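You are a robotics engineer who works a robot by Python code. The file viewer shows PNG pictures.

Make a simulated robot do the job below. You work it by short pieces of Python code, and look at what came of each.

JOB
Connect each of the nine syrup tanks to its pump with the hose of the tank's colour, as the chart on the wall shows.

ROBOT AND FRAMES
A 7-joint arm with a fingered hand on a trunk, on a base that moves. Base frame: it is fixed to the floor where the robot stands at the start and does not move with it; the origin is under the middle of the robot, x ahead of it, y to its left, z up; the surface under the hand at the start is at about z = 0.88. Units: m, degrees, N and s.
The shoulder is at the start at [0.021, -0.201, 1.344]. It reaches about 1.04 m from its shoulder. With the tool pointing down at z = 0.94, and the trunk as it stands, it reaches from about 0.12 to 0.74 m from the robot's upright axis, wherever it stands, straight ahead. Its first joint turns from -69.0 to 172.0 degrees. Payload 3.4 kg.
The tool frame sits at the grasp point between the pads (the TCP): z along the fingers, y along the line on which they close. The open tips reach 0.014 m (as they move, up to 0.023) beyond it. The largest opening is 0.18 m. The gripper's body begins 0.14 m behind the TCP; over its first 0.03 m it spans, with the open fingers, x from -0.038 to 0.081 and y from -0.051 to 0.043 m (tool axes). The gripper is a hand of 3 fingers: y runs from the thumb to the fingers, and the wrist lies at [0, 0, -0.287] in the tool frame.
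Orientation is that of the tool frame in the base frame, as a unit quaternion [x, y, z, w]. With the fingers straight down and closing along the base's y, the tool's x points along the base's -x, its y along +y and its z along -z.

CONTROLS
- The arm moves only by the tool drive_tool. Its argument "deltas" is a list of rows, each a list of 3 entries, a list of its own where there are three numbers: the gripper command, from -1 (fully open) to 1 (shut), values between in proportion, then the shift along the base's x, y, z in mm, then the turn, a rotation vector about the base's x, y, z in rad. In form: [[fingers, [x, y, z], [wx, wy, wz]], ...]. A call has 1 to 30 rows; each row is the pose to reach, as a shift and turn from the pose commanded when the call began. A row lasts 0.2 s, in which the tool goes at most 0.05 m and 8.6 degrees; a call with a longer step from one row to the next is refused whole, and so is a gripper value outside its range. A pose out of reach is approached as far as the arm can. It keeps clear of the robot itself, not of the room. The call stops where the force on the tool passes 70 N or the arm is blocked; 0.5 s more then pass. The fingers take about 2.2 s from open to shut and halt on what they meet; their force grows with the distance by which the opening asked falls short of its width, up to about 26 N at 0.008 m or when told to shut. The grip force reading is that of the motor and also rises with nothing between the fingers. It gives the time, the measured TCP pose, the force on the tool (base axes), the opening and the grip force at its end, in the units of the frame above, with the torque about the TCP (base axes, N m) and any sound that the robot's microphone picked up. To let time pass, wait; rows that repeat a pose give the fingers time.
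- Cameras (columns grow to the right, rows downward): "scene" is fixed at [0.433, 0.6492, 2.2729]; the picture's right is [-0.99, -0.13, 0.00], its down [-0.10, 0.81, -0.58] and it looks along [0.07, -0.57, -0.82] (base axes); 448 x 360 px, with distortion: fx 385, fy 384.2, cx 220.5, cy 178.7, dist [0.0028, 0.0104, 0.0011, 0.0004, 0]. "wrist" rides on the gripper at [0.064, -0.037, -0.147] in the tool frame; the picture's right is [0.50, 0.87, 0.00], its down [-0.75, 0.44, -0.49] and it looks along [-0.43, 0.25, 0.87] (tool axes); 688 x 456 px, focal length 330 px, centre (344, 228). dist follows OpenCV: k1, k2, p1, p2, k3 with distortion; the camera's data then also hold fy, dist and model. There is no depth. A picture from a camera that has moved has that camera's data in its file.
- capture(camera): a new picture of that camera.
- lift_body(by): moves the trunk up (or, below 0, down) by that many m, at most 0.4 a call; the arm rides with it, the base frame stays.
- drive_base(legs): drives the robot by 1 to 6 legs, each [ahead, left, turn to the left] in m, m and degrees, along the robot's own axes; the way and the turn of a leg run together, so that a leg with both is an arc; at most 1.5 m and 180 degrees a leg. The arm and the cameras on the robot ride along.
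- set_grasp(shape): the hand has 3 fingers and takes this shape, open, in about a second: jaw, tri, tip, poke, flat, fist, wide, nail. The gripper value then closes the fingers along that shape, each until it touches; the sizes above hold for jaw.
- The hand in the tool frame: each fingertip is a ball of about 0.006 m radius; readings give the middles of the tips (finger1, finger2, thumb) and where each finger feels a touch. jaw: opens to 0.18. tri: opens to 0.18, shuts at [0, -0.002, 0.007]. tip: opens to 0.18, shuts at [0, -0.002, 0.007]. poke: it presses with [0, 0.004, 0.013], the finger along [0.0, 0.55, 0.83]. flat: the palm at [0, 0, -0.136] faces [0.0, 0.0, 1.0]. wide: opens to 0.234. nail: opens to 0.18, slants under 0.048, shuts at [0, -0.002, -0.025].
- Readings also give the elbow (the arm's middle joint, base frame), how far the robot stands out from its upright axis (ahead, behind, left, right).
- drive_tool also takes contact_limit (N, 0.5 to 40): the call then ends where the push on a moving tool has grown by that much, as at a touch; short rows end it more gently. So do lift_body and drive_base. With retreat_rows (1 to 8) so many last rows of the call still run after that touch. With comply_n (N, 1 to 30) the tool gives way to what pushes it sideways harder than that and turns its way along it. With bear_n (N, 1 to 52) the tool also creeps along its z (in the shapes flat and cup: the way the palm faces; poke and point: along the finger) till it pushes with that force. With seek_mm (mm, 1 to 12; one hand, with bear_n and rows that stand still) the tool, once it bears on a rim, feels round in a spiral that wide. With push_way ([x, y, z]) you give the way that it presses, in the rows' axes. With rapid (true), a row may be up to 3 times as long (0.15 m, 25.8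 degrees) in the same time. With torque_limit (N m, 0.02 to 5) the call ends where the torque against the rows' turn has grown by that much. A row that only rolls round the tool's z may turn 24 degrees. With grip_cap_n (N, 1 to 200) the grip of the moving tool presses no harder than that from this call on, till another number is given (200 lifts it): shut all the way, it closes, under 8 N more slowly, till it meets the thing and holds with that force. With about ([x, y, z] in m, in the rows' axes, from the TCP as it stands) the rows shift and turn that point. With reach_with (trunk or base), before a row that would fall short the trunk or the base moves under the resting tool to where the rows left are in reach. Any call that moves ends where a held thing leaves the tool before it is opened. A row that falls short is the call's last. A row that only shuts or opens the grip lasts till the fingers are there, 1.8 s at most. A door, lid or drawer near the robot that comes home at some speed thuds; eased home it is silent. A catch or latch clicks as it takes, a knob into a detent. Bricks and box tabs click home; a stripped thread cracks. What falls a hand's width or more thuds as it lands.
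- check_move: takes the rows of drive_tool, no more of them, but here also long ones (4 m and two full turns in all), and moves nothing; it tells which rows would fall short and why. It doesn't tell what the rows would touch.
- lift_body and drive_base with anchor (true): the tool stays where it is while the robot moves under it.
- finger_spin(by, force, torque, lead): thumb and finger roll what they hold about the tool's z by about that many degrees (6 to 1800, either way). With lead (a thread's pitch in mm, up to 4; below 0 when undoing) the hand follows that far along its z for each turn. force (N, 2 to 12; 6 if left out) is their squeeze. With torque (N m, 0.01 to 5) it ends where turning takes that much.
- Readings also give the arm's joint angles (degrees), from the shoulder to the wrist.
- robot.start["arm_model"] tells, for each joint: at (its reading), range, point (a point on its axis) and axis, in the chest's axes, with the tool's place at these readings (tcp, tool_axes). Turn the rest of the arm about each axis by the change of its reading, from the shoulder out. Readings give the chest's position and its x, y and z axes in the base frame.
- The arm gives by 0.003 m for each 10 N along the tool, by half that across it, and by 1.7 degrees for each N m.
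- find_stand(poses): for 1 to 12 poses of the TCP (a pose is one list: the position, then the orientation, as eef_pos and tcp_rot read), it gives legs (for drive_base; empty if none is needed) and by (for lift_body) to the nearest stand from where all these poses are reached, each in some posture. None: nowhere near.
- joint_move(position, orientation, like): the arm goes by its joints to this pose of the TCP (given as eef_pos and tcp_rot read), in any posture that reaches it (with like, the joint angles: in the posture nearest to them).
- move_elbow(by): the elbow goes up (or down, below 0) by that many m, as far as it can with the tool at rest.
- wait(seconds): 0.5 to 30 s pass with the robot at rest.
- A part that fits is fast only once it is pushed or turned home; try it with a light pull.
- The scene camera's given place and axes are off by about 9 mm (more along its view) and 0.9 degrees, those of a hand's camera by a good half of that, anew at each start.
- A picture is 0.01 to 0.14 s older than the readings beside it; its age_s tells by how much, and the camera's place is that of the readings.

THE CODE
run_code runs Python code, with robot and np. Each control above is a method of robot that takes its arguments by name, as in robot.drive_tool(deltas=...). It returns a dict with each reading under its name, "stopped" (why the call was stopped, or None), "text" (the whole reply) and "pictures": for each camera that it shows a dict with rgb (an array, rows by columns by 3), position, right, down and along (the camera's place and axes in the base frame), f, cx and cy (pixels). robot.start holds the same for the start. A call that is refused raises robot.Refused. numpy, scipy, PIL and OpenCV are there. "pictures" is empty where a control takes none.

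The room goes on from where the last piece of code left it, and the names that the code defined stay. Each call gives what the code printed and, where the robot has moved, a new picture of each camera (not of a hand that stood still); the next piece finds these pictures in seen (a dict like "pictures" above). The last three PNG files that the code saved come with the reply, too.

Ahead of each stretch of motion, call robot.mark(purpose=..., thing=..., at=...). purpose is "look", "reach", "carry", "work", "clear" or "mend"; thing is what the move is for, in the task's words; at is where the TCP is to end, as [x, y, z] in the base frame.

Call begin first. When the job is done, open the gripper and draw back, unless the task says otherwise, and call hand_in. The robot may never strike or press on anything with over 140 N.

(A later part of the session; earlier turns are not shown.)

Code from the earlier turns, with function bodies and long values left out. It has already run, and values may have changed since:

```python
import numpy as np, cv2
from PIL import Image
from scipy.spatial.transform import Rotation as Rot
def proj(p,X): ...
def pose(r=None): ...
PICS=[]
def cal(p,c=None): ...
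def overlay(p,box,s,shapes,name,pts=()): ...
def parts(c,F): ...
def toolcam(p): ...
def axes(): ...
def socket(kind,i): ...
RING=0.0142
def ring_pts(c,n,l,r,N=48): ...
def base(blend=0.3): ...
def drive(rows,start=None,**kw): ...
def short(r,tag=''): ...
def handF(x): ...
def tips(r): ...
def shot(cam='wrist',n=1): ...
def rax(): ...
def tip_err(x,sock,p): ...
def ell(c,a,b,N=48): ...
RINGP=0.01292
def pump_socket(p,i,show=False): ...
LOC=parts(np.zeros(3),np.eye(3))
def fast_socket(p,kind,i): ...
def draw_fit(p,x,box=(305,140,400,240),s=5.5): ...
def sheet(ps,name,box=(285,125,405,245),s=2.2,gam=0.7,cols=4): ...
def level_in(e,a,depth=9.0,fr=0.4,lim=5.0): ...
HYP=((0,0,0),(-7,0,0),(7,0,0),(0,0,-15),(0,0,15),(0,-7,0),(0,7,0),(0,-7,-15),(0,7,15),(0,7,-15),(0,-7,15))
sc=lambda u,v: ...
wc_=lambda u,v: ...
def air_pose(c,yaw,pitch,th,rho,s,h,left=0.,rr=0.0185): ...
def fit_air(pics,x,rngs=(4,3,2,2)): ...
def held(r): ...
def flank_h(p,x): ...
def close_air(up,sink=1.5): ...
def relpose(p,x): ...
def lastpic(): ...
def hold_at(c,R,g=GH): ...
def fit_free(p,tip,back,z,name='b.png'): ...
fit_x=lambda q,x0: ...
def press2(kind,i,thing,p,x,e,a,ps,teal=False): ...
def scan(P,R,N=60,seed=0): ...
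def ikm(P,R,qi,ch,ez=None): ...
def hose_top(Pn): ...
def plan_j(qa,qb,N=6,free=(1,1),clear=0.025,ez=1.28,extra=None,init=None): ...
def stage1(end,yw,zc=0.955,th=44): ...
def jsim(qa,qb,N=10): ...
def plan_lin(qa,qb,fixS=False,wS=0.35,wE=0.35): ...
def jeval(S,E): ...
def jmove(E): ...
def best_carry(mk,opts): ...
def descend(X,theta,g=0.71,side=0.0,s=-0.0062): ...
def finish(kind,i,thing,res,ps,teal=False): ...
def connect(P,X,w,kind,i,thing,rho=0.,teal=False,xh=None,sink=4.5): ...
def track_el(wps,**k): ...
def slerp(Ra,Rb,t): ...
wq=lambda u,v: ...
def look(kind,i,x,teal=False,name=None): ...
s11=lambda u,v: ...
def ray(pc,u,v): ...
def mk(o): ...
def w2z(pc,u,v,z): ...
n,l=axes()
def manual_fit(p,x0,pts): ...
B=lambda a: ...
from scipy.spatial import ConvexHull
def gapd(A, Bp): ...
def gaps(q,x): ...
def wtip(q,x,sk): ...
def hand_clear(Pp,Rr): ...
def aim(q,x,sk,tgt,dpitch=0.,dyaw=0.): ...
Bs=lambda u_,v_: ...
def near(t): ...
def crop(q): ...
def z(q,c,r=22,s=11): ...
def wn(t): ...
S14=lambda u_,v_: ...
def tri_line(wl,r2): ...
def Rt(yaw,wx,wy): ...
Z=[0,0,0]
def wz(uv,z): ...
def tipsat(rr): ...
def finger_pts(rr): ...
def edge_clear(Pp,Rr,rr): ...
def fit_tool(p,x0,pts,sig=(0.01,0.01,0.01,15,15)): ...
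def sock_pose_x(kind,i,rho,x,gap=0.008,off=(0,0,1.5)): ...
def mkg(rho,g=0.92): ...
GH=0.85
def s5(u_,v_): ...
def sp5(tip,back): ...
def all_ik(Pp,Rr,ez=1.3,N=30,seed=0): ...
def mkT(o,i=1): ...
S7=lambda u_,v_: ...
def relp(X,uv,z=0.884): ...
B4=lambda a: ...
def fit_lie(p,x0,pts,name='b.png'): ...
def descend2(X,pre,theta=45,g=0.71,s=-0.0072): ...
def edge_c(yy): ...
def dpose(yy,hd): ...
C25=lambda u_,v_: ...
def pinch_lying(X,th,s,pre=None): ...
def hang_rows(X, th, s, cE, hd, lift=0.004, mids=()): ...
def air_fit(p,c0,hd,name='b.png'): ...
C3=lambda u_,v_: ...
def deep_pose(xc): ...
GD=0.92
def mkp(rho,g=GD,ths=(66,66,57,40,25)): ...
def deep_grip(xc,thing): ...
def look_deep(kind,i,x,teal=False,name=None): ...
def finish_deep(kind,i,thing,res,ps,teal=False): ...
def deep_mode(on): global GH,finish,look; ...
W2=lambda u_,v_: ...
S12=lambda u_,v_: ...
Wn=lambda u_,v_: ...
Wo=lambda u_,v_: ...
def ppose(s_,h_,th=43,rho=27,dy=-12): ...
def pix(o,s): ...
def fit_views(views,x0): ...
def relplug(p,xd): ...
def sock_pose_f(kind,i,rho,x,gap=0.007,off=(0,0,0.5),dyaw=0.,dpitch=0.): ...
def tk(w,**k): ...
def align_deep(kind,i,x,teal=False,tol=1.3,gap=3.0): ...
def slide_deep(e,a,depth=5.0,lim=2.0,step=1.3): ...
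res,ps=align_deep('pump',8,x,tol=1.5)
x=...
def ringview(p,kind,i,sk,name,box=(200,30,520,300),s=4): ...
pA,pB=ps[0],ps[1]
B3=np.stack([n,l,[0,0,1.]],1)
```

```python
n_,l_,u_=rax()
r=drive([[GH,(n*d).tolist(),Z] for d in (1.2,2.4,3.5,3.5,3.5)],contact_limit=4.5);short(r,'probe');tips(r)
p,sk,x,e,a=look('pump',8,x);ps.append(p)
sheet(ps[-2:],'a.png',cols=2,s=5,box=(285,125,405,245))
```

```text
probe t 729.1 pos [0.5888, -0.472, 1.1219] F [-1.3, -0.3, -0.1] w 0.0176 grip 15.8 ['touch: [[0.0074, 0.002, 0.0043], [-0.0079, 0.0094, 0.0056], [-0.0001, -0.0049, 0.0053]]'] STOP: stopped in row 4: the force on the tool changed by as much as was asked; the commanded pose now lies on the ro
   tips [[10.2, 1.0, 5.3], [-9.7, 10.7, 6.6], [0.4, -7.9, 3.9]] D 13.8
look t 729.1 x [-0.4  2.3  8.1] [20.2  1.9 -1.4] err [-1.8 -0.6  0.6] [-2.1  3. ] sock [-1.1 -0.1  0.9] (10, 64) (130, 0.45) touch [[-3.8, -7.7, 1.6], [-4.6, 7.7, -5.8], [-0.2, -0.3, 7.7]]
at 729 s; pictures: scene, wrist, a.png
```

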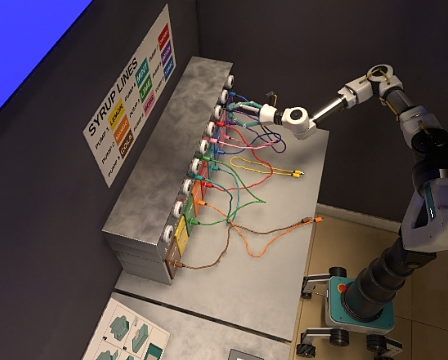

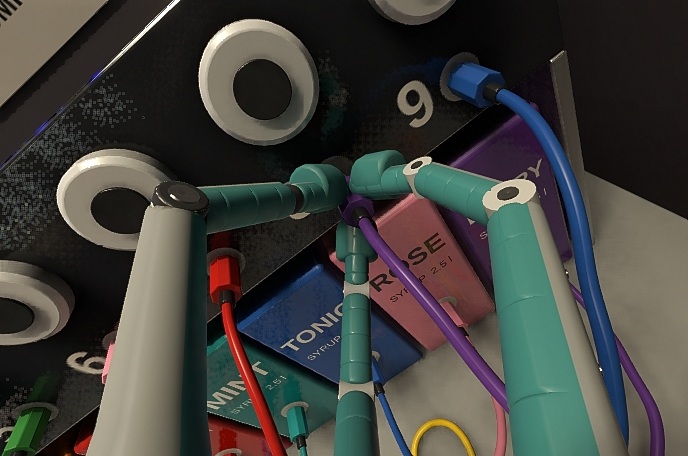

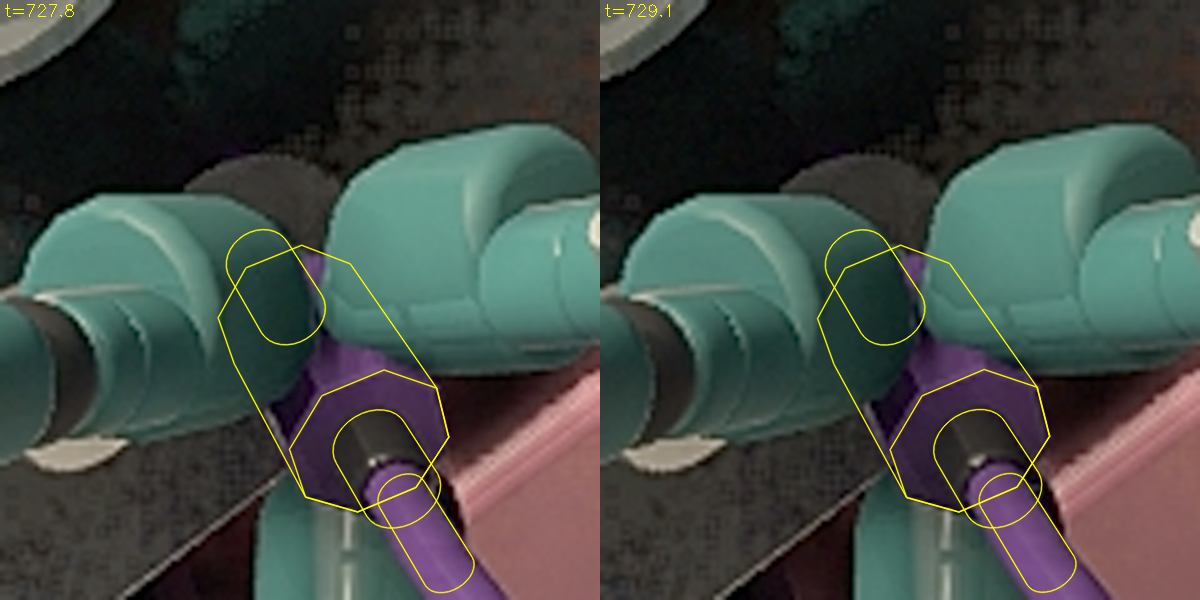

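```python
pC=shot('wrist',6)
xr=ps[-1]['xraw']
def zoomg(p,box,s,gam=0.55,gain=1.0):
    im=p['rgb'][box[1]:box[3],box[0]:box[2]].astype(float)/255;im=np.clip(im*gain,0,1)**gam
    return np.array(Image.fromarray((im*255).astype(np.uint8)).resize(((box[2]-box[0])*s,(box[3]-box[1])*s),Image.LANCZOS))
Image.fromarray(zoomg(pC,(315,150,395,245),11,0.6,1.6)).save('a.png')
x=fit_wide(pC,x,False,hyp=HYP,span=8,sy=3.5);print((x[:3]*1000).round(1),x[3:].round(1),pC['fit'],(pC['xraw'][:3]*1000).round(1),pC['xraw'][3:].round(1))
Image.fromarray(draw_fit(pC,pC['xraw'],(315,150,395,245),11)).save('b.png')
```

```text
[-0.5  2.4  8.2] [20.1  2.1 -1.7] (130, 0.43) [-0.3  2.2  7.7] [20.1  2.1 -1.7]
at 729 s; pictures: a.png, b.png
```

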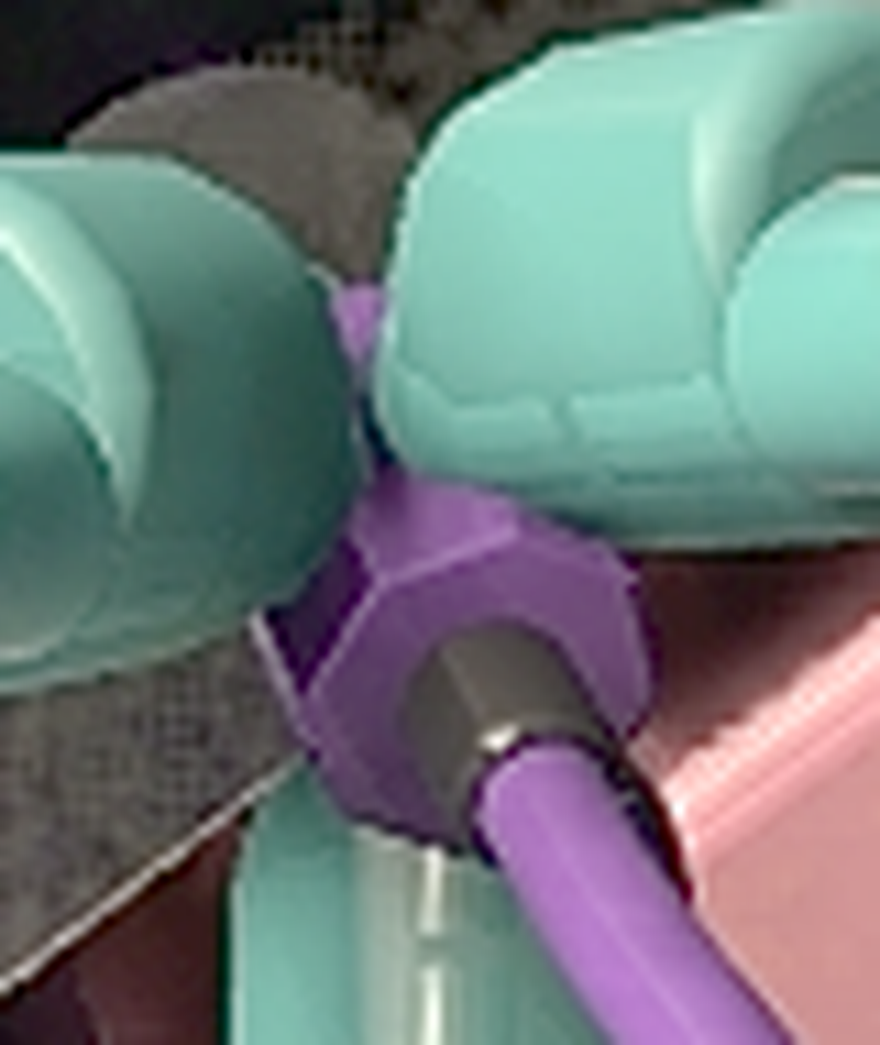

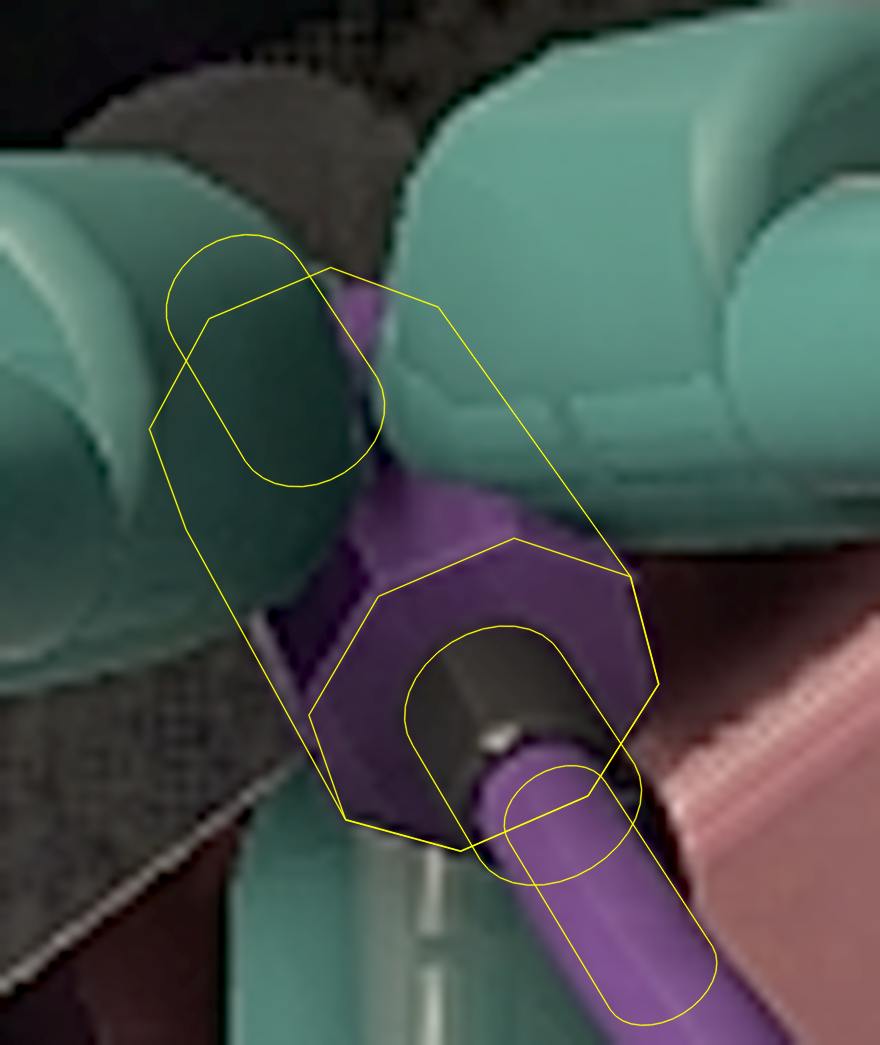

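```python
def peck(dl,du,depth=6.0,lim=3.2,back=1.8):
    n,l,u=rax();o=l*dl+u*du
    r=drive([[GH,(-n*back).tolist(),Z],[GH,(-n*back+o).tolist(),Z]]);p0=np.array(r['eef_pos'])
    N=int(np.ceil((depth+back)/1.5));r=drive([[GH,(n*(depth+back)*(j+1)/N).tolist(),Z] for j in range(N)],contact_limit=lim);short(r,'peck');tips(r)
    dep=(np.array(r['eef_pos'])-p0)@n*1000-back;print('   travel depth %.1f'%dep);return r,dep
robot.mark(purpose='work',thing='purple berry hose plug into pump 8',at=(pose()[0]+n*0.008).tolist())
r,dep=peck(-1.4,1.3)
p,sk,x,e,a=look('pump',8,x);ps.append(p)
sheet(ps[-2:],'a.png',cols=2,s=5,box=(285,125,405,245))
```

```text
peck t 731.4 pos [0.5887, -0.4721, 1.1239] F [-2.3, 0.3, 0.5] w 0.0175 grip 15.7 ['touch: [[0.0067, 0.0011, 0.0045], [-0.0082, 0.0083, 0.0057], [0.0, -0.0051, 0.0055]]'] STOP: stopped in row 4: the force on the tool changed by as much as was asked; the commanded pose now lies on the ro
   tips [[10.2, 1.0, 5.3], [-11.1, 9.4, 6.4], [-0.1, -9.0, 4.5]] D 14.2
   travel depth -2.1
look t 731.4 x [-0.8  2.1  9.1] [19.3  0.7  2.3] err [ 0.1 -1.9  0.9] [-3.3  2.1] sock [-0.6 -1.2 -0.9] (9, 65) (122, 0.45) touch [[-4.1, -7.5, 2.5], [-5.1, 7.4, -4.7], [-1.0, -0.8, 8.0]]
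at 732 s; pictures: scene, wrist, a.png
```

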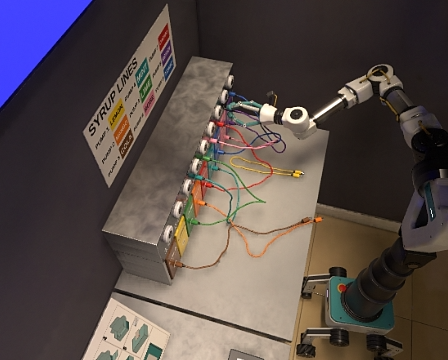

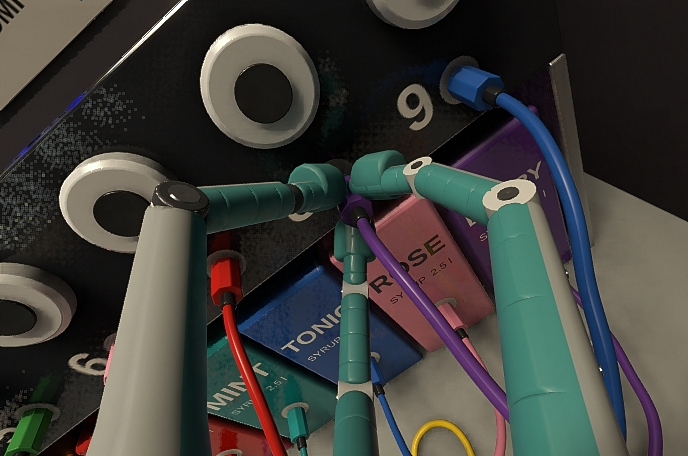

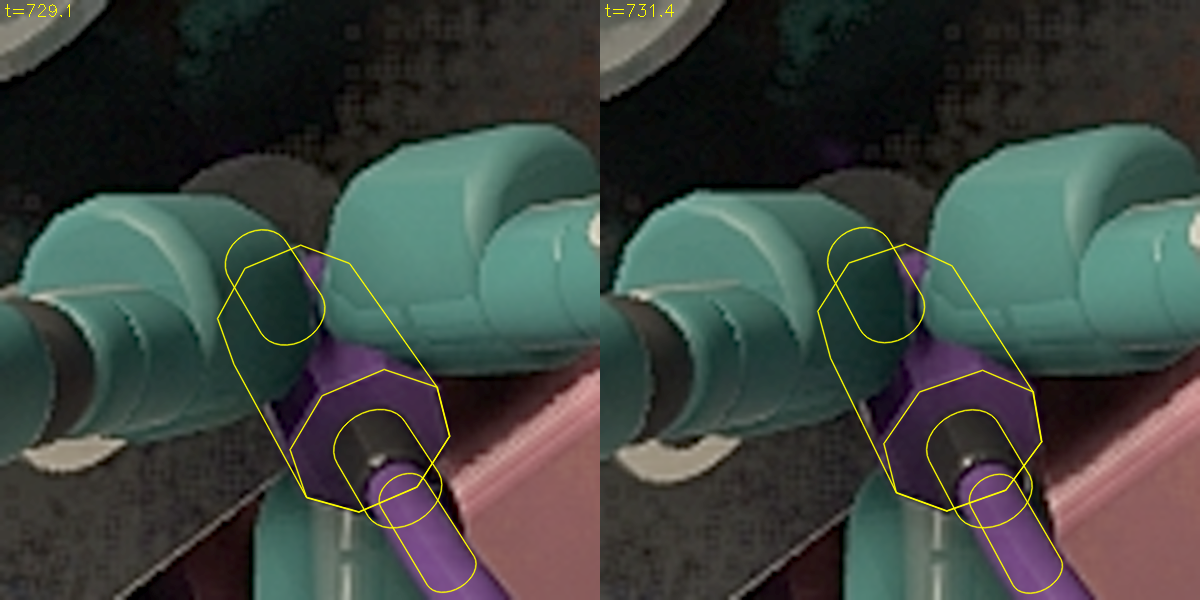

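```python
pD=shot('wrist',6)
xD=fit_wide(pD,x,False,hyp=HYP,span=8,sy=3.5);pD['x']=xD
def both(p,kind,i,box=(315,150,395,245),s=7):
    a_=zoomg(p,box,s,0.6,1.5);b_=a_.copy();pc=toolcam(p);bx=np.array(box);x_=p['xraw']
    for V in parts(x_[:3],handF(x_)).values():
        uv=(proj(pc,V)-bx[:2]+.5)*s-.5;cv2.polylines(b_,[np.round(uv[ConvexHull(uv).vertices]*16).astype(np.int32)],True,(255,255,0),1,cv2.LINE_AA,4)
    sk_=fast_socket(p,kind,i)
    for rad in (RINGP,0.004):
        uv=(proj(cal(p),ell(sk_,rad,rad))-bx[:2]+.5)*s-.5;cv2.polylines(b_,[np.round(uv*16).astype(np.int32)],True,(255,0,0),1,cv2.LINE_AA,4)
    return np.vstack([a_,b_])
Image.fromarray(np.hstack([both(PICS[239],'pump',5),both(PICS[240],'pump',5),both(pD,'pump',8)])).save('a.png')
Image.fromarray(np.hstack([both(PICS[267],'pump',8),both(PICS[280],'pump',8),both(PICS[282],'pump',8)])).save('b.png')
print(xD.round(4))
```

```text
[-0.0009  0.0023  0.009  18.1638  1.0088  2.308 ]
at 732 s; pictures: a.png, b.png
```

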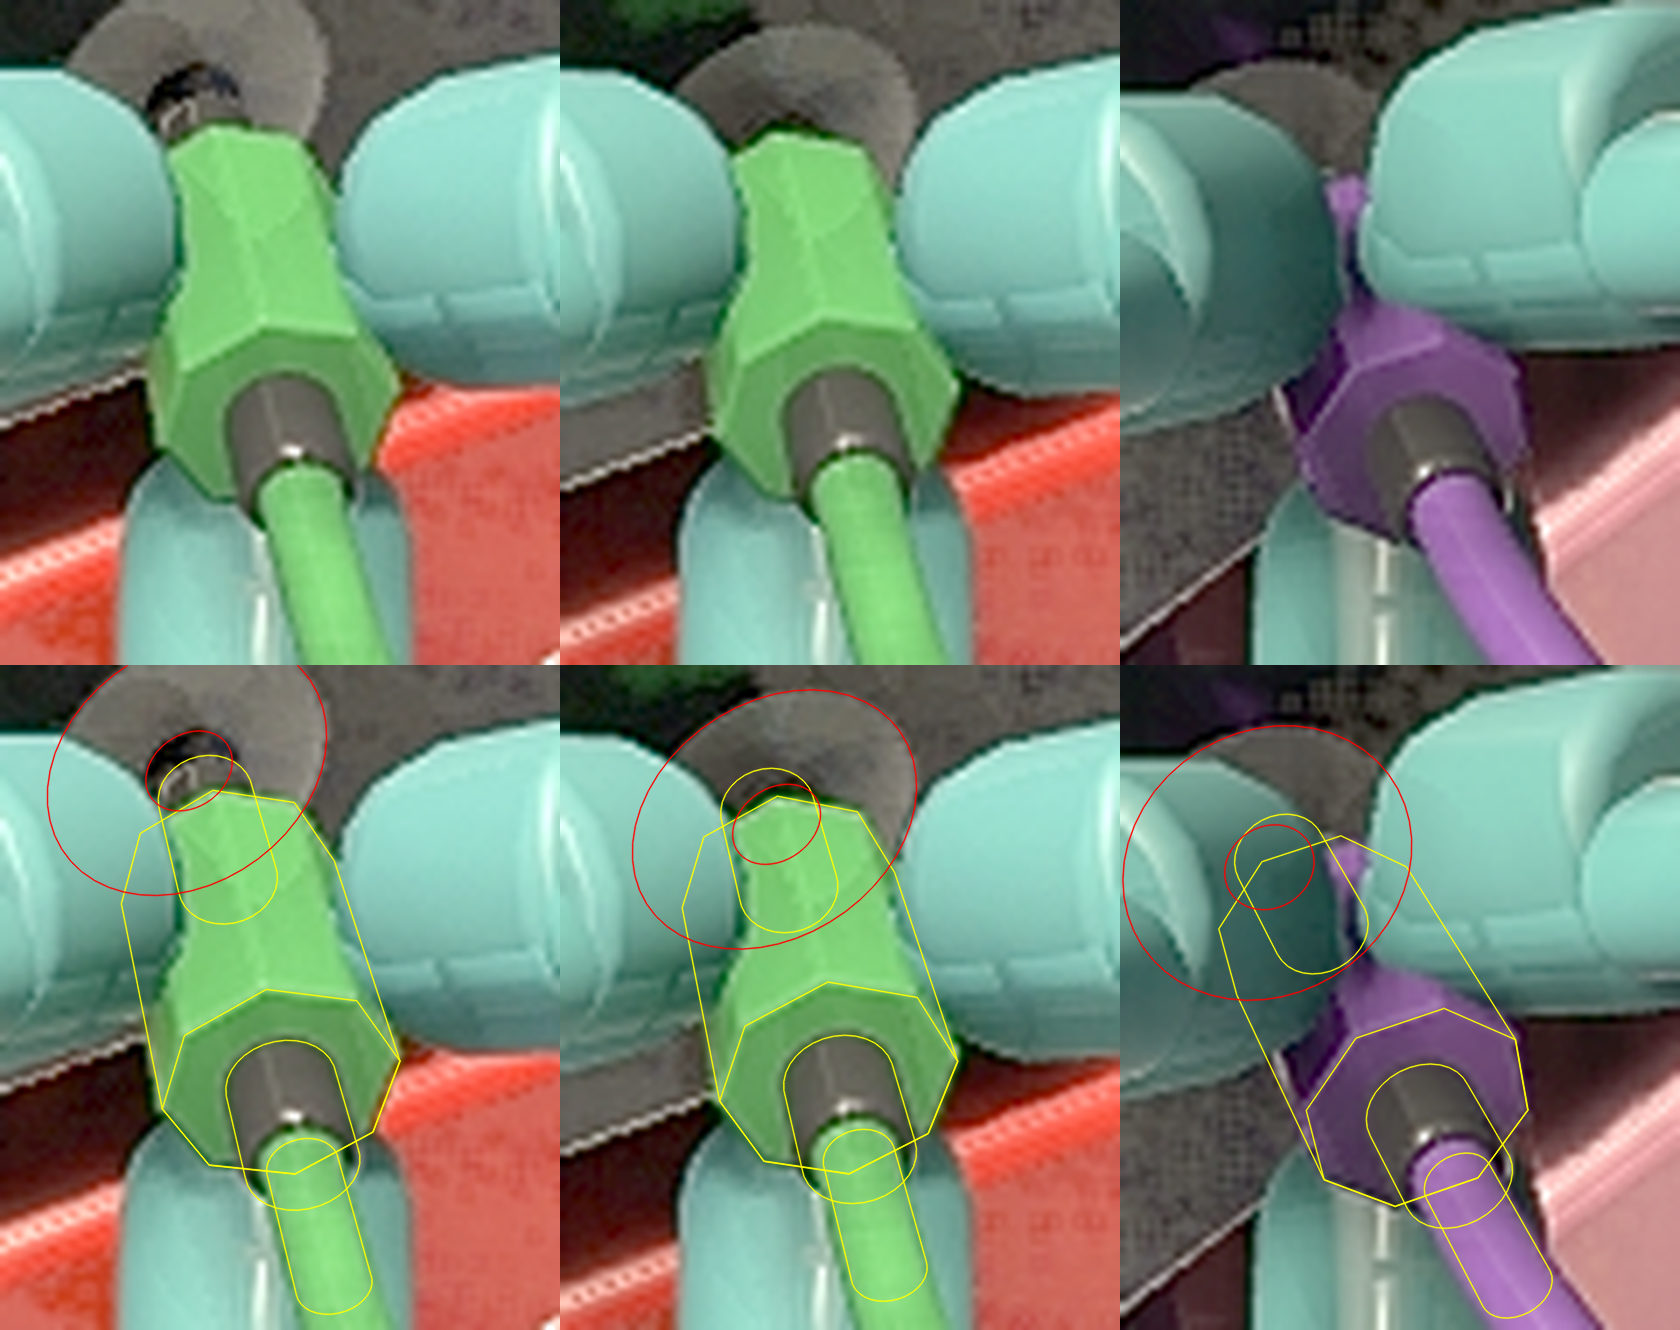

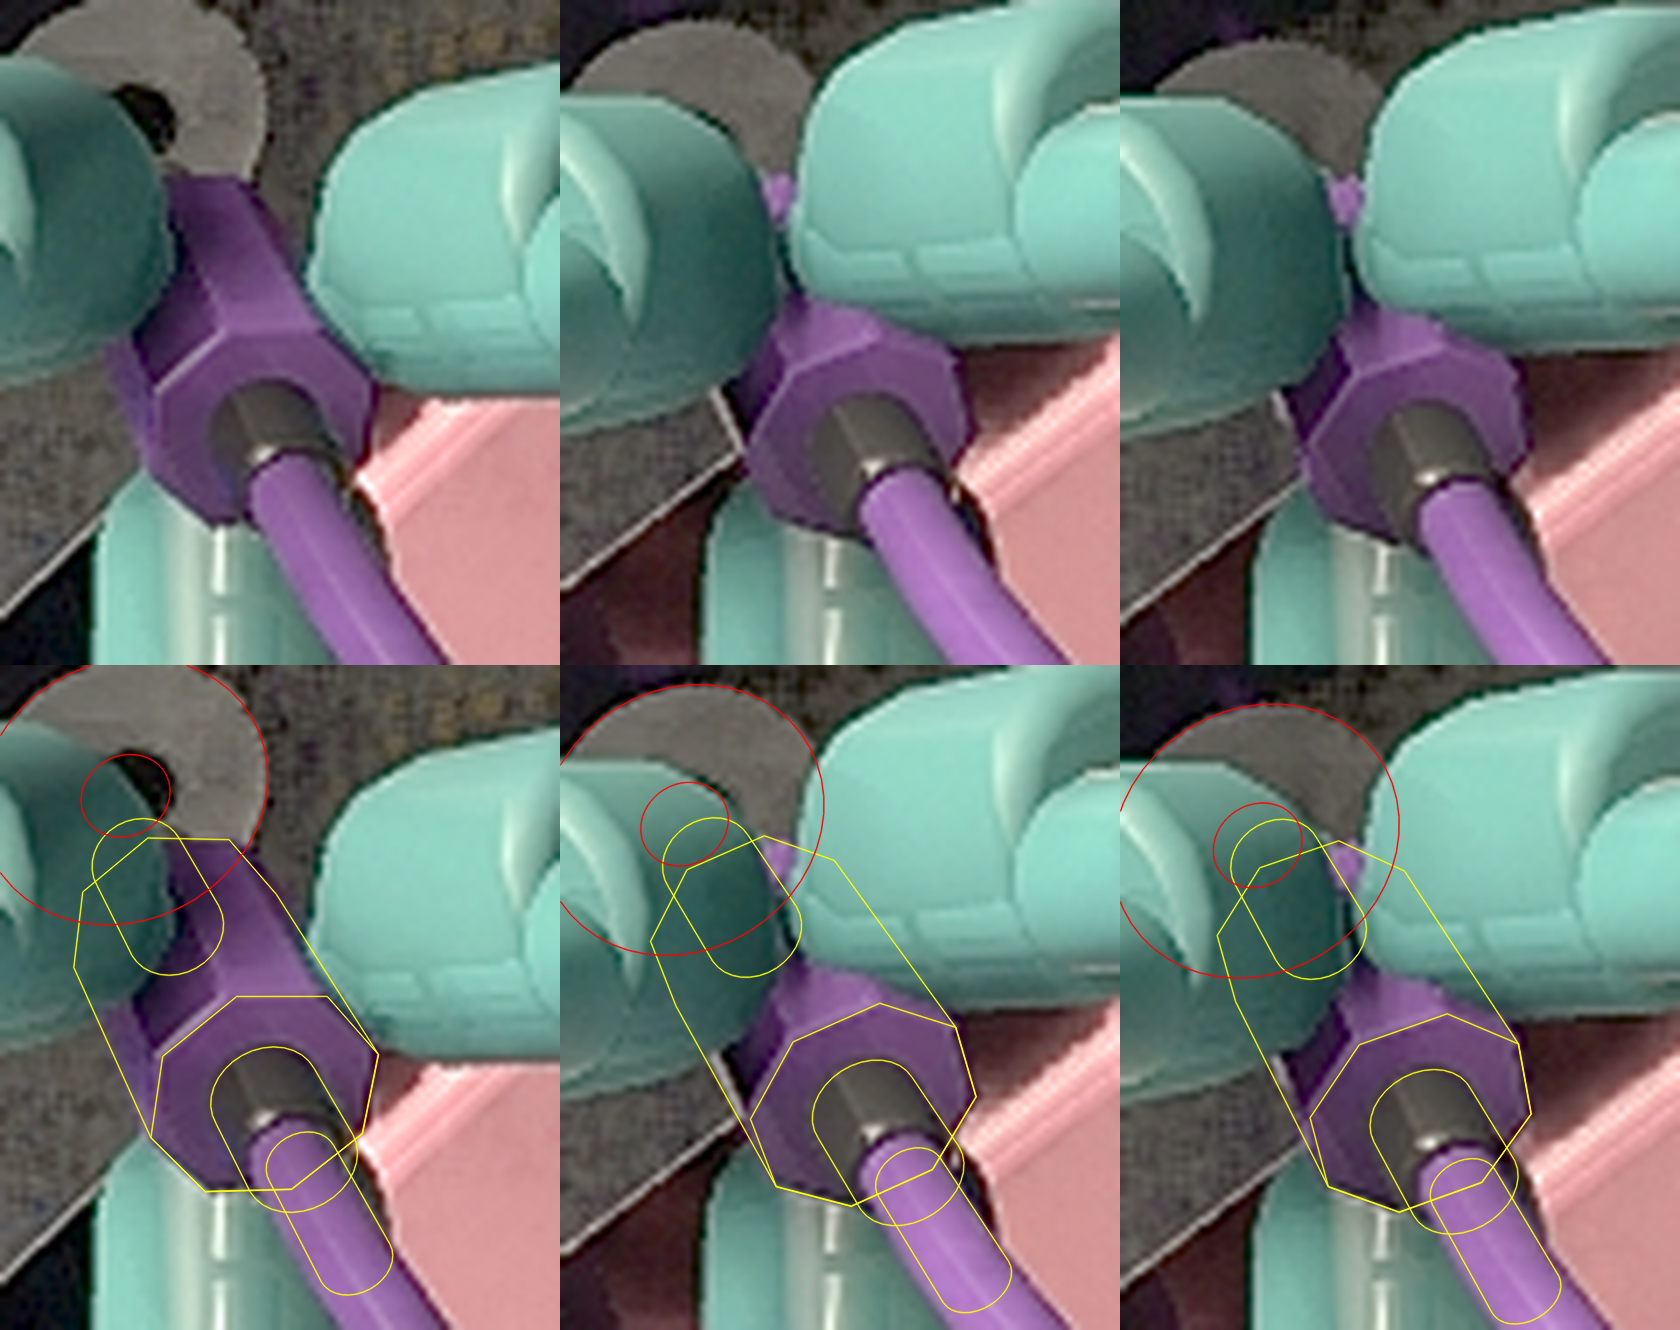

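```python
r,dep=peck(1.7,1.9)
p,sk,x,e,a=look('pump',8,x);ps.append(p)
Image.fromarray(np.hstack([both(pD,'pump',8),both(p,'pump',8)])).save('a.png')
```

```text
peck t 734.7 pos [0.5937, -0.471, 1.1253] F [-1.4, 0.5, 0.0] w 0.0176 grip 16.5 ['touch: [[0.0072, 0.0009, 0.0054], [-0.0077, 0.0082, 0.006], [0.0, -0.005, 0.0047]]'] STOP: stopped in row 6: the force on the tool changed by as much as was asked; the commanded pose now lies on the ro
   tips [[10.2, 1.0, 5.3], [-11.1, 9.4, 6.4], [-0.1, -9.0, 4.5]] D 14.2
   travel depth 3.0
look t 734.7 x [-0.7  2.2  8.8] [17.9  1.3  2.9] err [ 3.8 -0.3  2.8] [-2.8  0.7] sock [-0.4 -1.8  0.2] (5, 79) (131, 0.4) touch [[-3.0, -7.9, 2.3], [-4.4, 7.1, -4.9], [-1.7, -0.7, 8.1]]
at 735 s; pictures: scene, wrist, a.png
```

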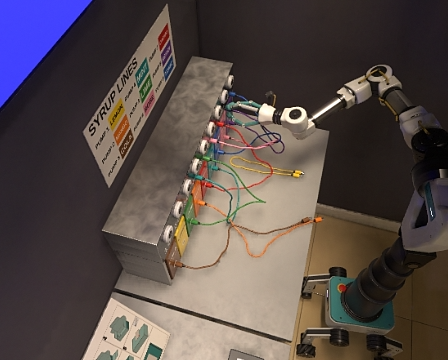

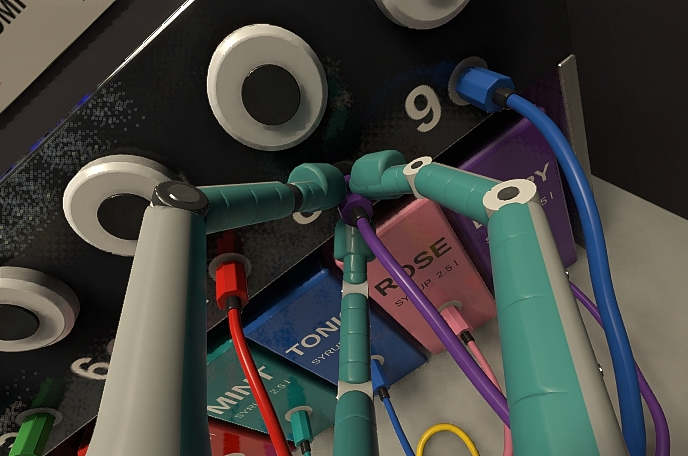

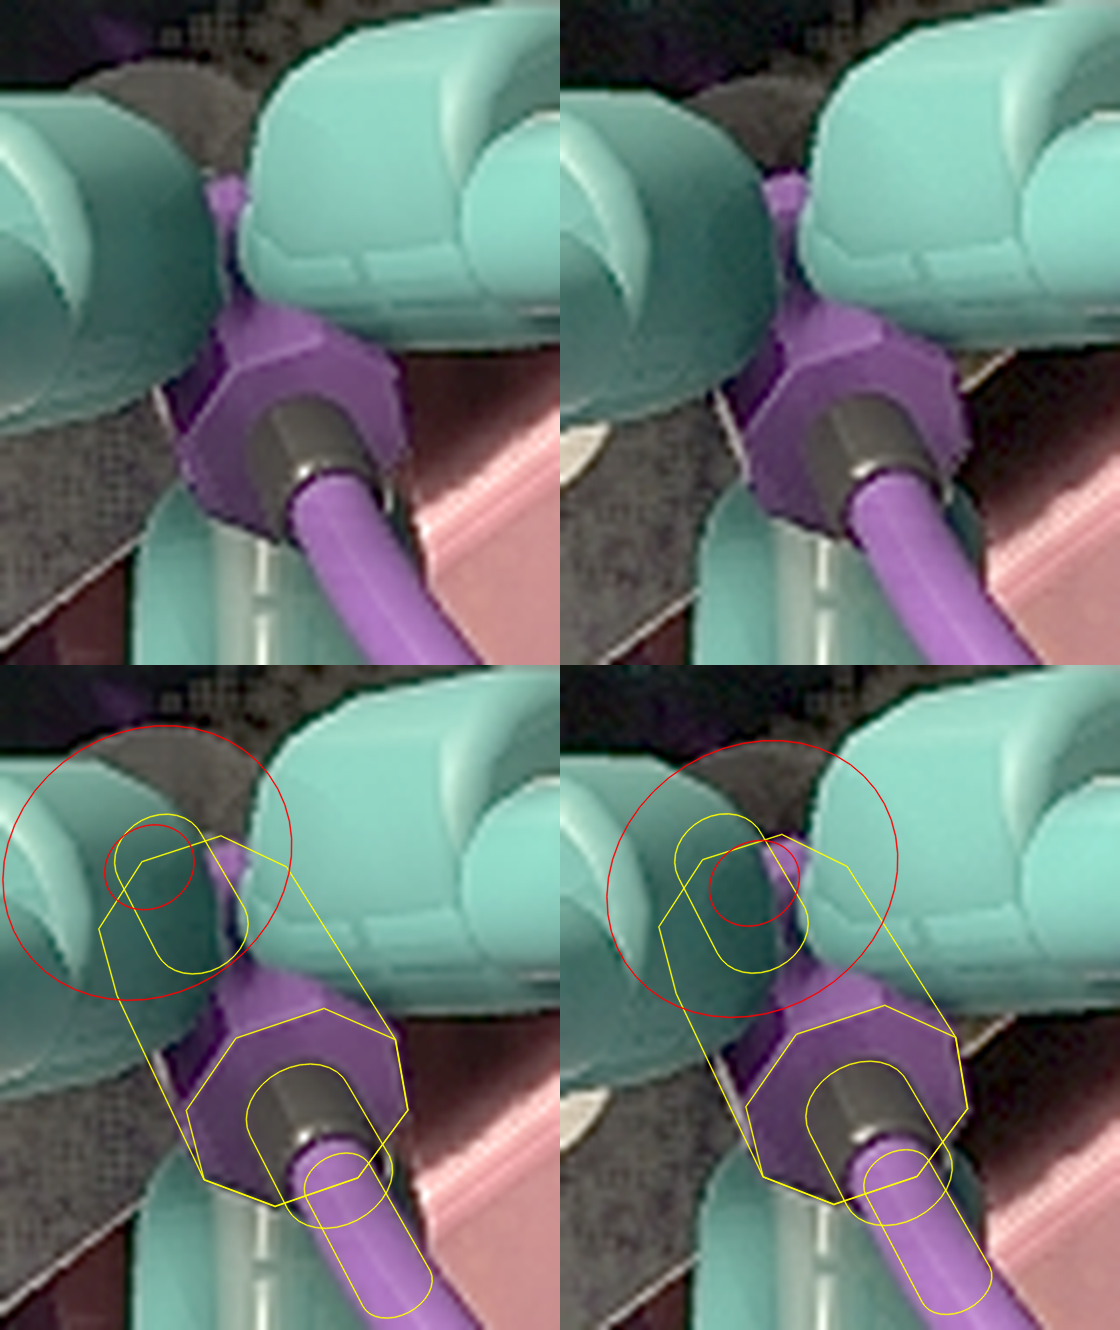

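```python
r=level_in(e,np.array([-3.5,-2.2]),depth=9.0,fr=0.3,lim=4.5)
p,sk,x,e,a=look('pump',8,x);ps.append(p)
Image.fromarray(np.hstack([both(ps[-2],'pump',8),both(p,'pump',8)])).save('a.png')
```

```text
level t 736.5 pos [0.5966, -0.4723, 1.1245] F [0.4, 0.3, 1.0] w 0.0176 grip 15.9 ['touch: [[0.0072, 0.0, 0.005], [-0.0079, 0.0081, 0.0065], [0.0005, -0.0052, 0.005]]'] STOP: stopped in row 4: the force on the tool changed by as much as was asked; the commanded pose now lies on the ro
   tips [[10.2, 1.0, 5.3], [-11.1, 9.4, 6.4], [-0.1, -9.0, 4.5]] D 14.2
look t 736.5 x [-0.6  2.   8.9] [19.8  1.5  3. ] err [ 6.  -0.8  2.9] [-2.3  3.3] sock [-0.7 -1.8  0.4] (3, 77) (133, 0.47) touch [[-3.2, -7.7, 3.2], [-4.2, 7.4, -4.9], [-1.3, -1.1, 8.1]]
at 737 s; pictures: scene, wrist, a.png
```

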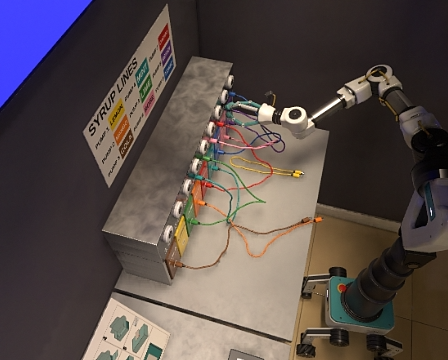

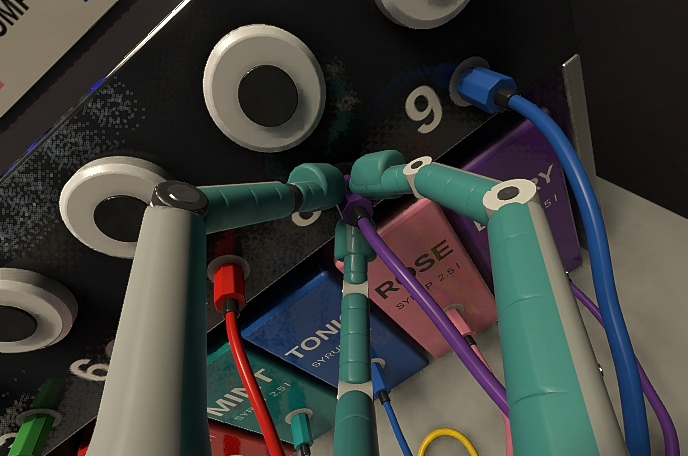

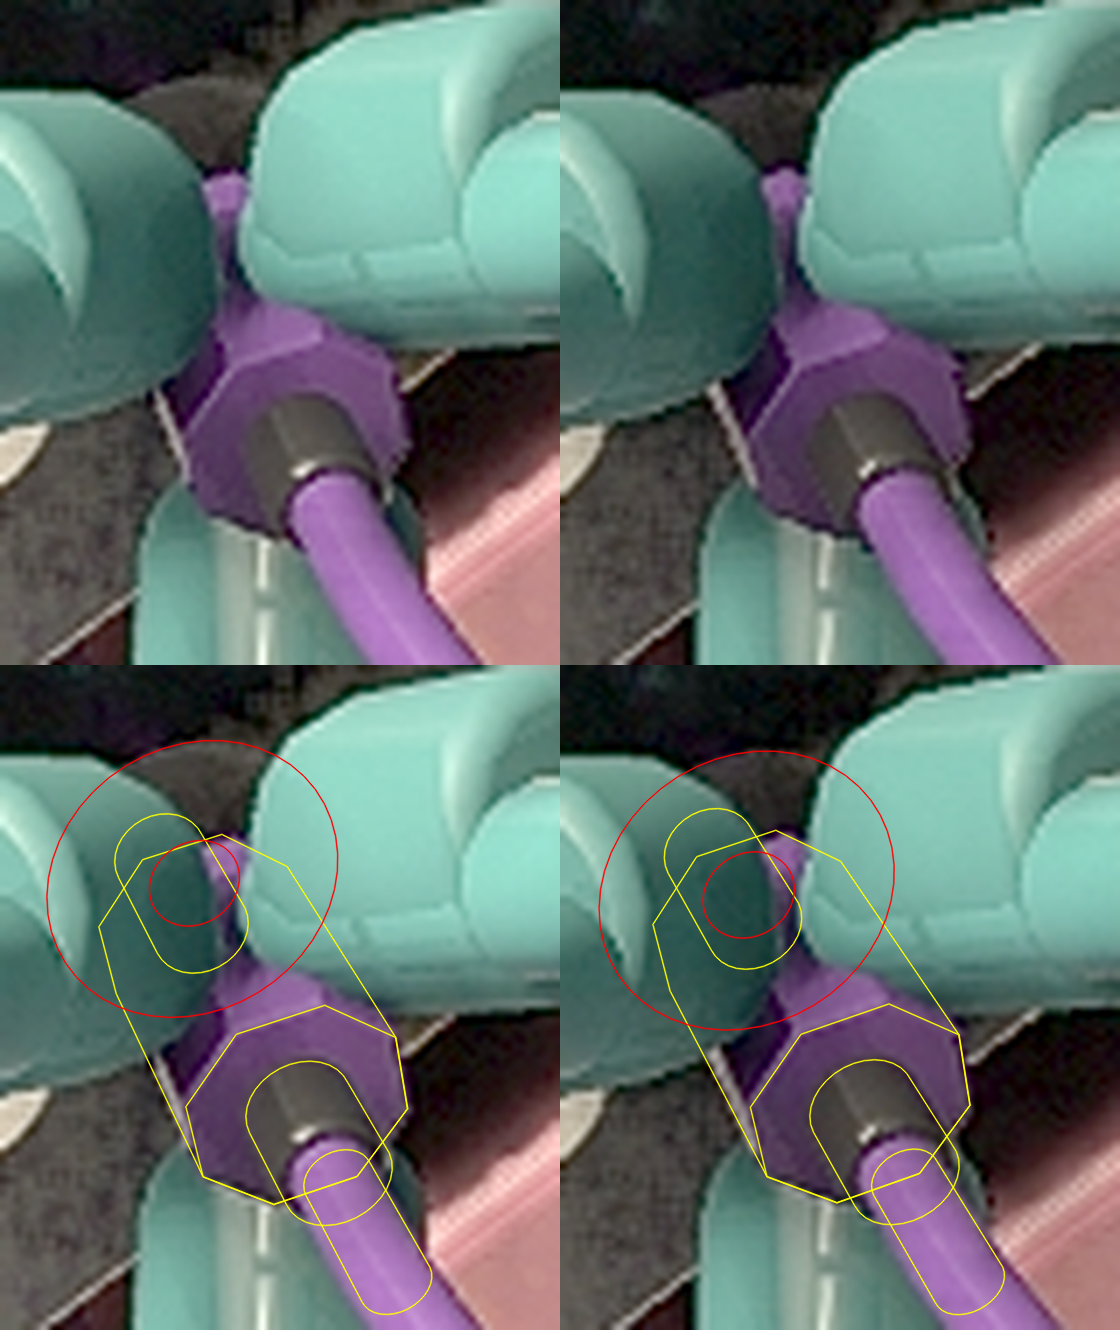

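```python
ok,x2=finish_deep('pump',8,'purple berry hose plug into pump 8',(sk,x,np.array([7.0,0,0]),np.array([-2.0,0.0])),ps)
print(ok)
p=ps[-1]
Image.fromarray(zoomg(p,(290,125,420,260),7,0.6,1.4)).save('a.png')
```

```text
press t 738.7 pos [0.6058, -0.468, 1.1257] F [-16.0, 9.5, -1.8] w 0.0163 grip 25.7 ['touch: [-, [0.0052, 0.0154, 0.0012], -]'] 
   tips [[6.7, -10.2, 1.8], [4.9, 17.8, 1.9], [-0.1, -3.3, 0.3]] D 7.1
NO SNAP
False
at 739 s; pictures: scene, wrist, a.png
```

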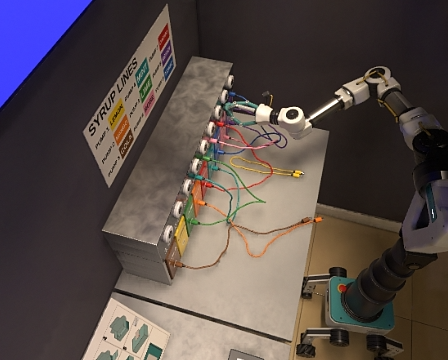

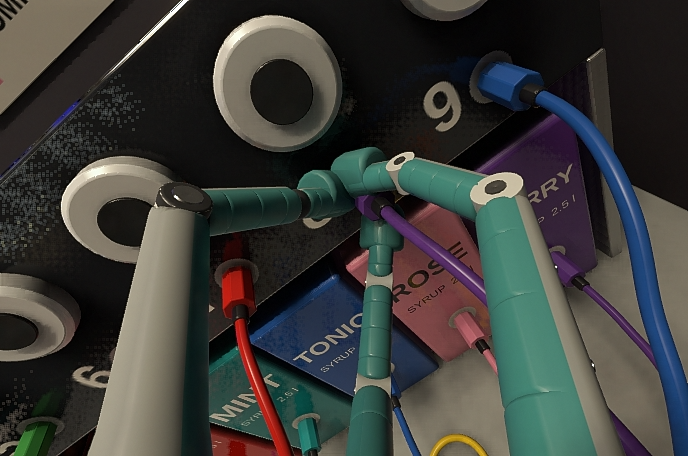

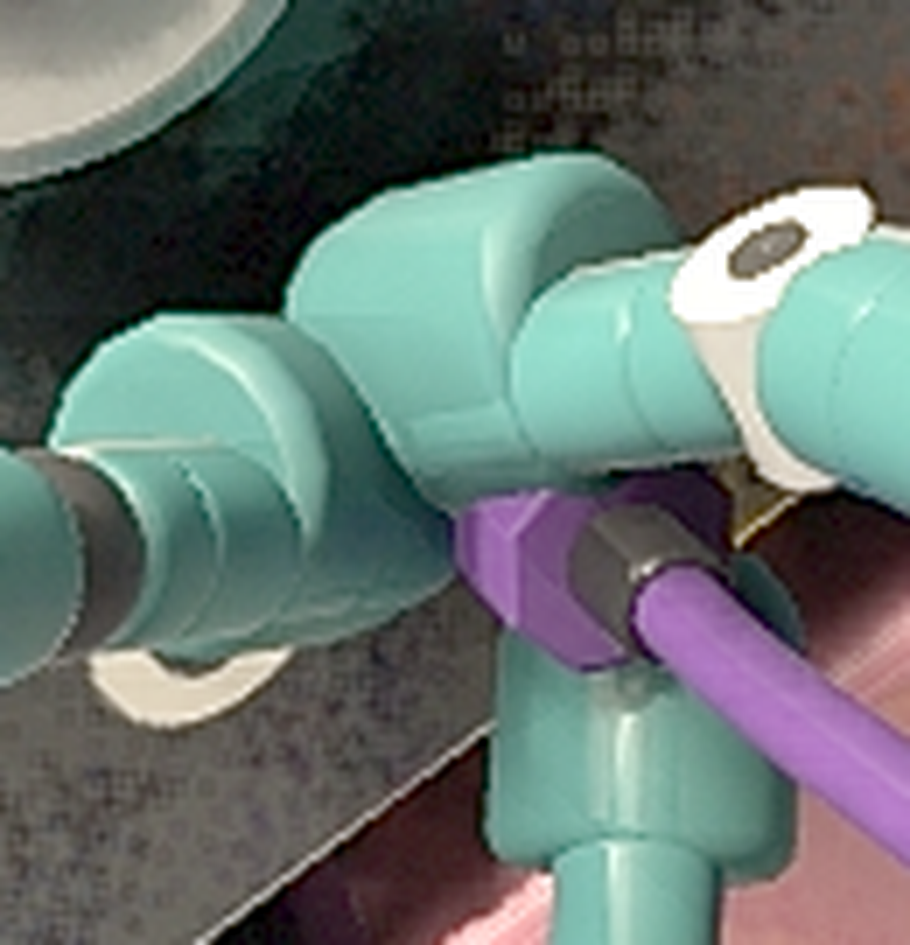

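```python
p=ps[-1];sk=fast_socket(p,'pump',8)
ct=p['R'].T@(sk-p['pos']);print('socket in tool',(ct*1000).round(1))
pts={'rear':[(290+510/7,125+540/7),(290+518/7,125+625/7),(290+585/7,125+668/7),(290+560/7,125+495/7),(290+730/7,125+520/7),(290+700/7,125+472/7)]}
out=[]
for th,yw in ((25,10),(35,10),(30,0),(20,15),(35,20)):
    for c in ([0.004,0.006,0.002],[0.006,0.008,0.006]):
        q=dict(p)
        try:
            x_=fit_wide(q,np.r_[c,th,yw,0],False,hyp=[(0,0,0),(0,0,22)],span=12,sy=8);e_,a_=tip_err(q['xraw'],sk,p);out.append((q['fit'],q['xraw'].copy(),e_,a_));print(q['fit'],(q['xraw'][:3]*1000).round(1),q['xraw'][3:].round(1),e_.round(1),a_.round(1))
        except Exception as ex: print('x',ex)
b_=max(out,key=lambda o:o[0][0]-40*o[0][1]);p['xraw']=b_[1]
Image.fromarray(both(p,'pump',8,box=(310,140,420,250),s=6)).save('a.png')
```

```text
socket in tool [ 4.7  2.8 21. ]
(115, 0.47) [ 5.5 10.1  9.7] [14.6 11.4  6.4] [13.7  3.7 -4.6] [ 7.9 -1.9]
(115, 0.47) [ 5.5 10.1  9.8] [14.6 11.3  5.1] [13.9  3.7 -4.7] [ 7.9 -1.9]
(111, 0.44) [ 4.5 10.8 10.9] [13.9 12.7 15.4] [14.7  5.2 -6. ] [ 9.2 -2.5]
(91, 0.52) [6.3 7.5 6.5] [49.6  2.9 23.9] [ 7.3 -0.7 14.3] [-0.  33.1]
(93, 0.51) [ 3.5 10.9 16.6] [19.4  9.  25. ] [20.4  4.3 -5.2] [5.5 2.8]
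(108, 0.43) [ 3.5 11.2 13.7] [15.5 12.4 15.6] [17.4  6.  -6.4] [ 9. -1.]
(116, 0.46) [ 4.2 10.9 11.1] [13.9 13.3 21.6] [14.8  5.8 -6.2] [ 9.9 -2.5]
(116, 0.54) [6.3 9.9 7.6] [13.1 11.6  6.1] [11.8  3.2 -4.5] [ 8.2 -3.3]
(108, 0.4) [5.6 9.5 8.5] [15.8 12.5 14.7] [12.8  4.3 -3.2] [ 9.1 -0.7]
(107, 0.41) [5.7 9.5 8.6] [15.7 11.9  9. ] [12.9  3.8 -3.3] [ 8.4 -0.8]
at 739 s; pictures: a.png
```

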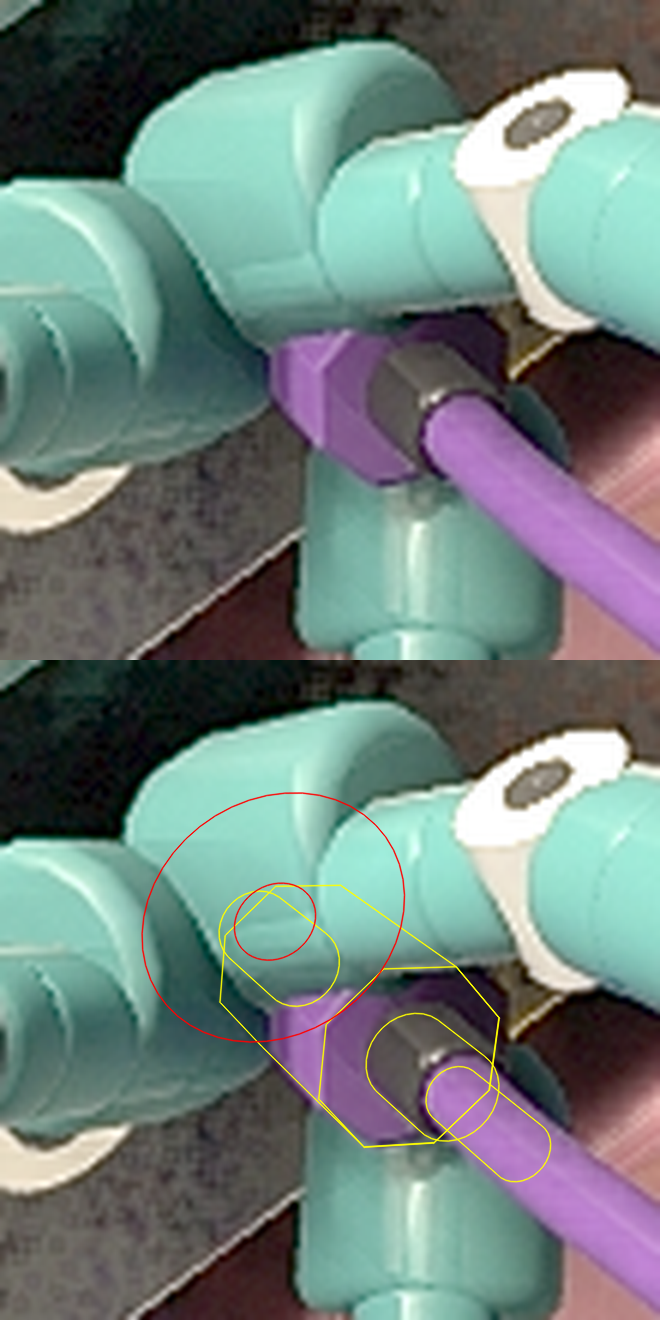

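```python
n_,l_,u_=rax();pr=ps[-2]   # in-hole, unloaded picture
cw=pr['pos']+pr['R']@pr['x'][:3];skr=fast_socket(pr,'pump',8);print('centre rel socket',((cw-skr)@np.stack([n_,l_,u_],1)*1000).round(1),'TCP noise',((pr['pos']-np.array(pr['r']['eef_pos']))*1000).round(1))
SK8=socket('pump',8)+B3@np.array([-0.7,-1.7,0.3])/1000
XG=np.r_[0,-0.0003,0.0088,21,0,0]
Rt_=sock_pose_f('pump',8,25,XG)[1];Pt_=SK8+n*(0.0078-0.027)+[0,0,-0.0008]-Rt_@XG[:3]
pm,Rm=pose();p0,R0c=base(0);print('cmd-meas',((p0-pm)@B3*1000).round(1),'target-meas',((Pt_-pm)@B3*1000).round(1),np.degrees(Rot.from_matrix(Rt_@R0c.T).as_rotvec()).round(1),np.degrees(Rot.from_matrix(Rm@R0c.T).as_rotvec()).round(1))
def rowto(g,P,R,st): return [g,((P-st[0])*1000).tolist(),Rot.from_matrix(R@st[1].T).as_rotvec().tolist()]
st=(p0,R0c);Pa=pm+n*0.0015-l*0.002
rows=[rowto(GD,Pa,R0c,st),rowto(0.72,Pa,R0c,st),rowto(0.715,(Pa+Pt_)/2,Rot.from_rotvec(Rot.from_matrix(Rt_@R0c.T).as_rotvec()/2).as_matrix()@R0c,st),rowto(0.715,Pt_,Rt_,st),rowto(0.715,Pt_,Rt_,st)]
robot.mark(purpose='mend',thing='purple plug in pump 8: grip anew',at=Pt_.tolist())
r=drive(rows,start=st,grip_cap_n=16);short(r,'open');tips(r)
p,sk,x,e,a=look('pump',8,None);ps.append(p)
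Image.fromarray(both(p,'pump',8,box=(300,135,420,250),s=6)).save('a.png')
```

```text
centre rel socket [-20.9   0.3   1.3] TCP noise [-0.9 -0.5 -0.6]
cmd-meas [ 9.9 -5.2  0.5] target-meas [-8.  -7.4 -5.3] [0.9 5.7 1.5] [0.3 0.1 0.2]
open t 741.1 pos [0.5946, -0.4733, 1.1218] F [0.4, 1.5, 2.9] w 0.0248 grip 0.0 ['touch: [-, [0.0024, 0.0153, 0.002], [0.0005, -0.0057, 0.0046]]'] 
   tips [[10.7, -6.8, 1.8], [2.6, 19.7, 3.1], [-0.1, -9.5, 1.8]] D 15.9
look t 741.1 x [1.8 0.6 8.1] [32.2  0.8 17.5] err [ 5.2 -1.8  4.4] [ 0.6 11.4] sock [-0.7 -1.4  0.5] (0, 69) (123, 0.47) touch [None, [-13.0, -0.4, -9.2], [0.4, 1.3, 7.2]]
at 741 s; pictures: scene, wrist, a.png
```

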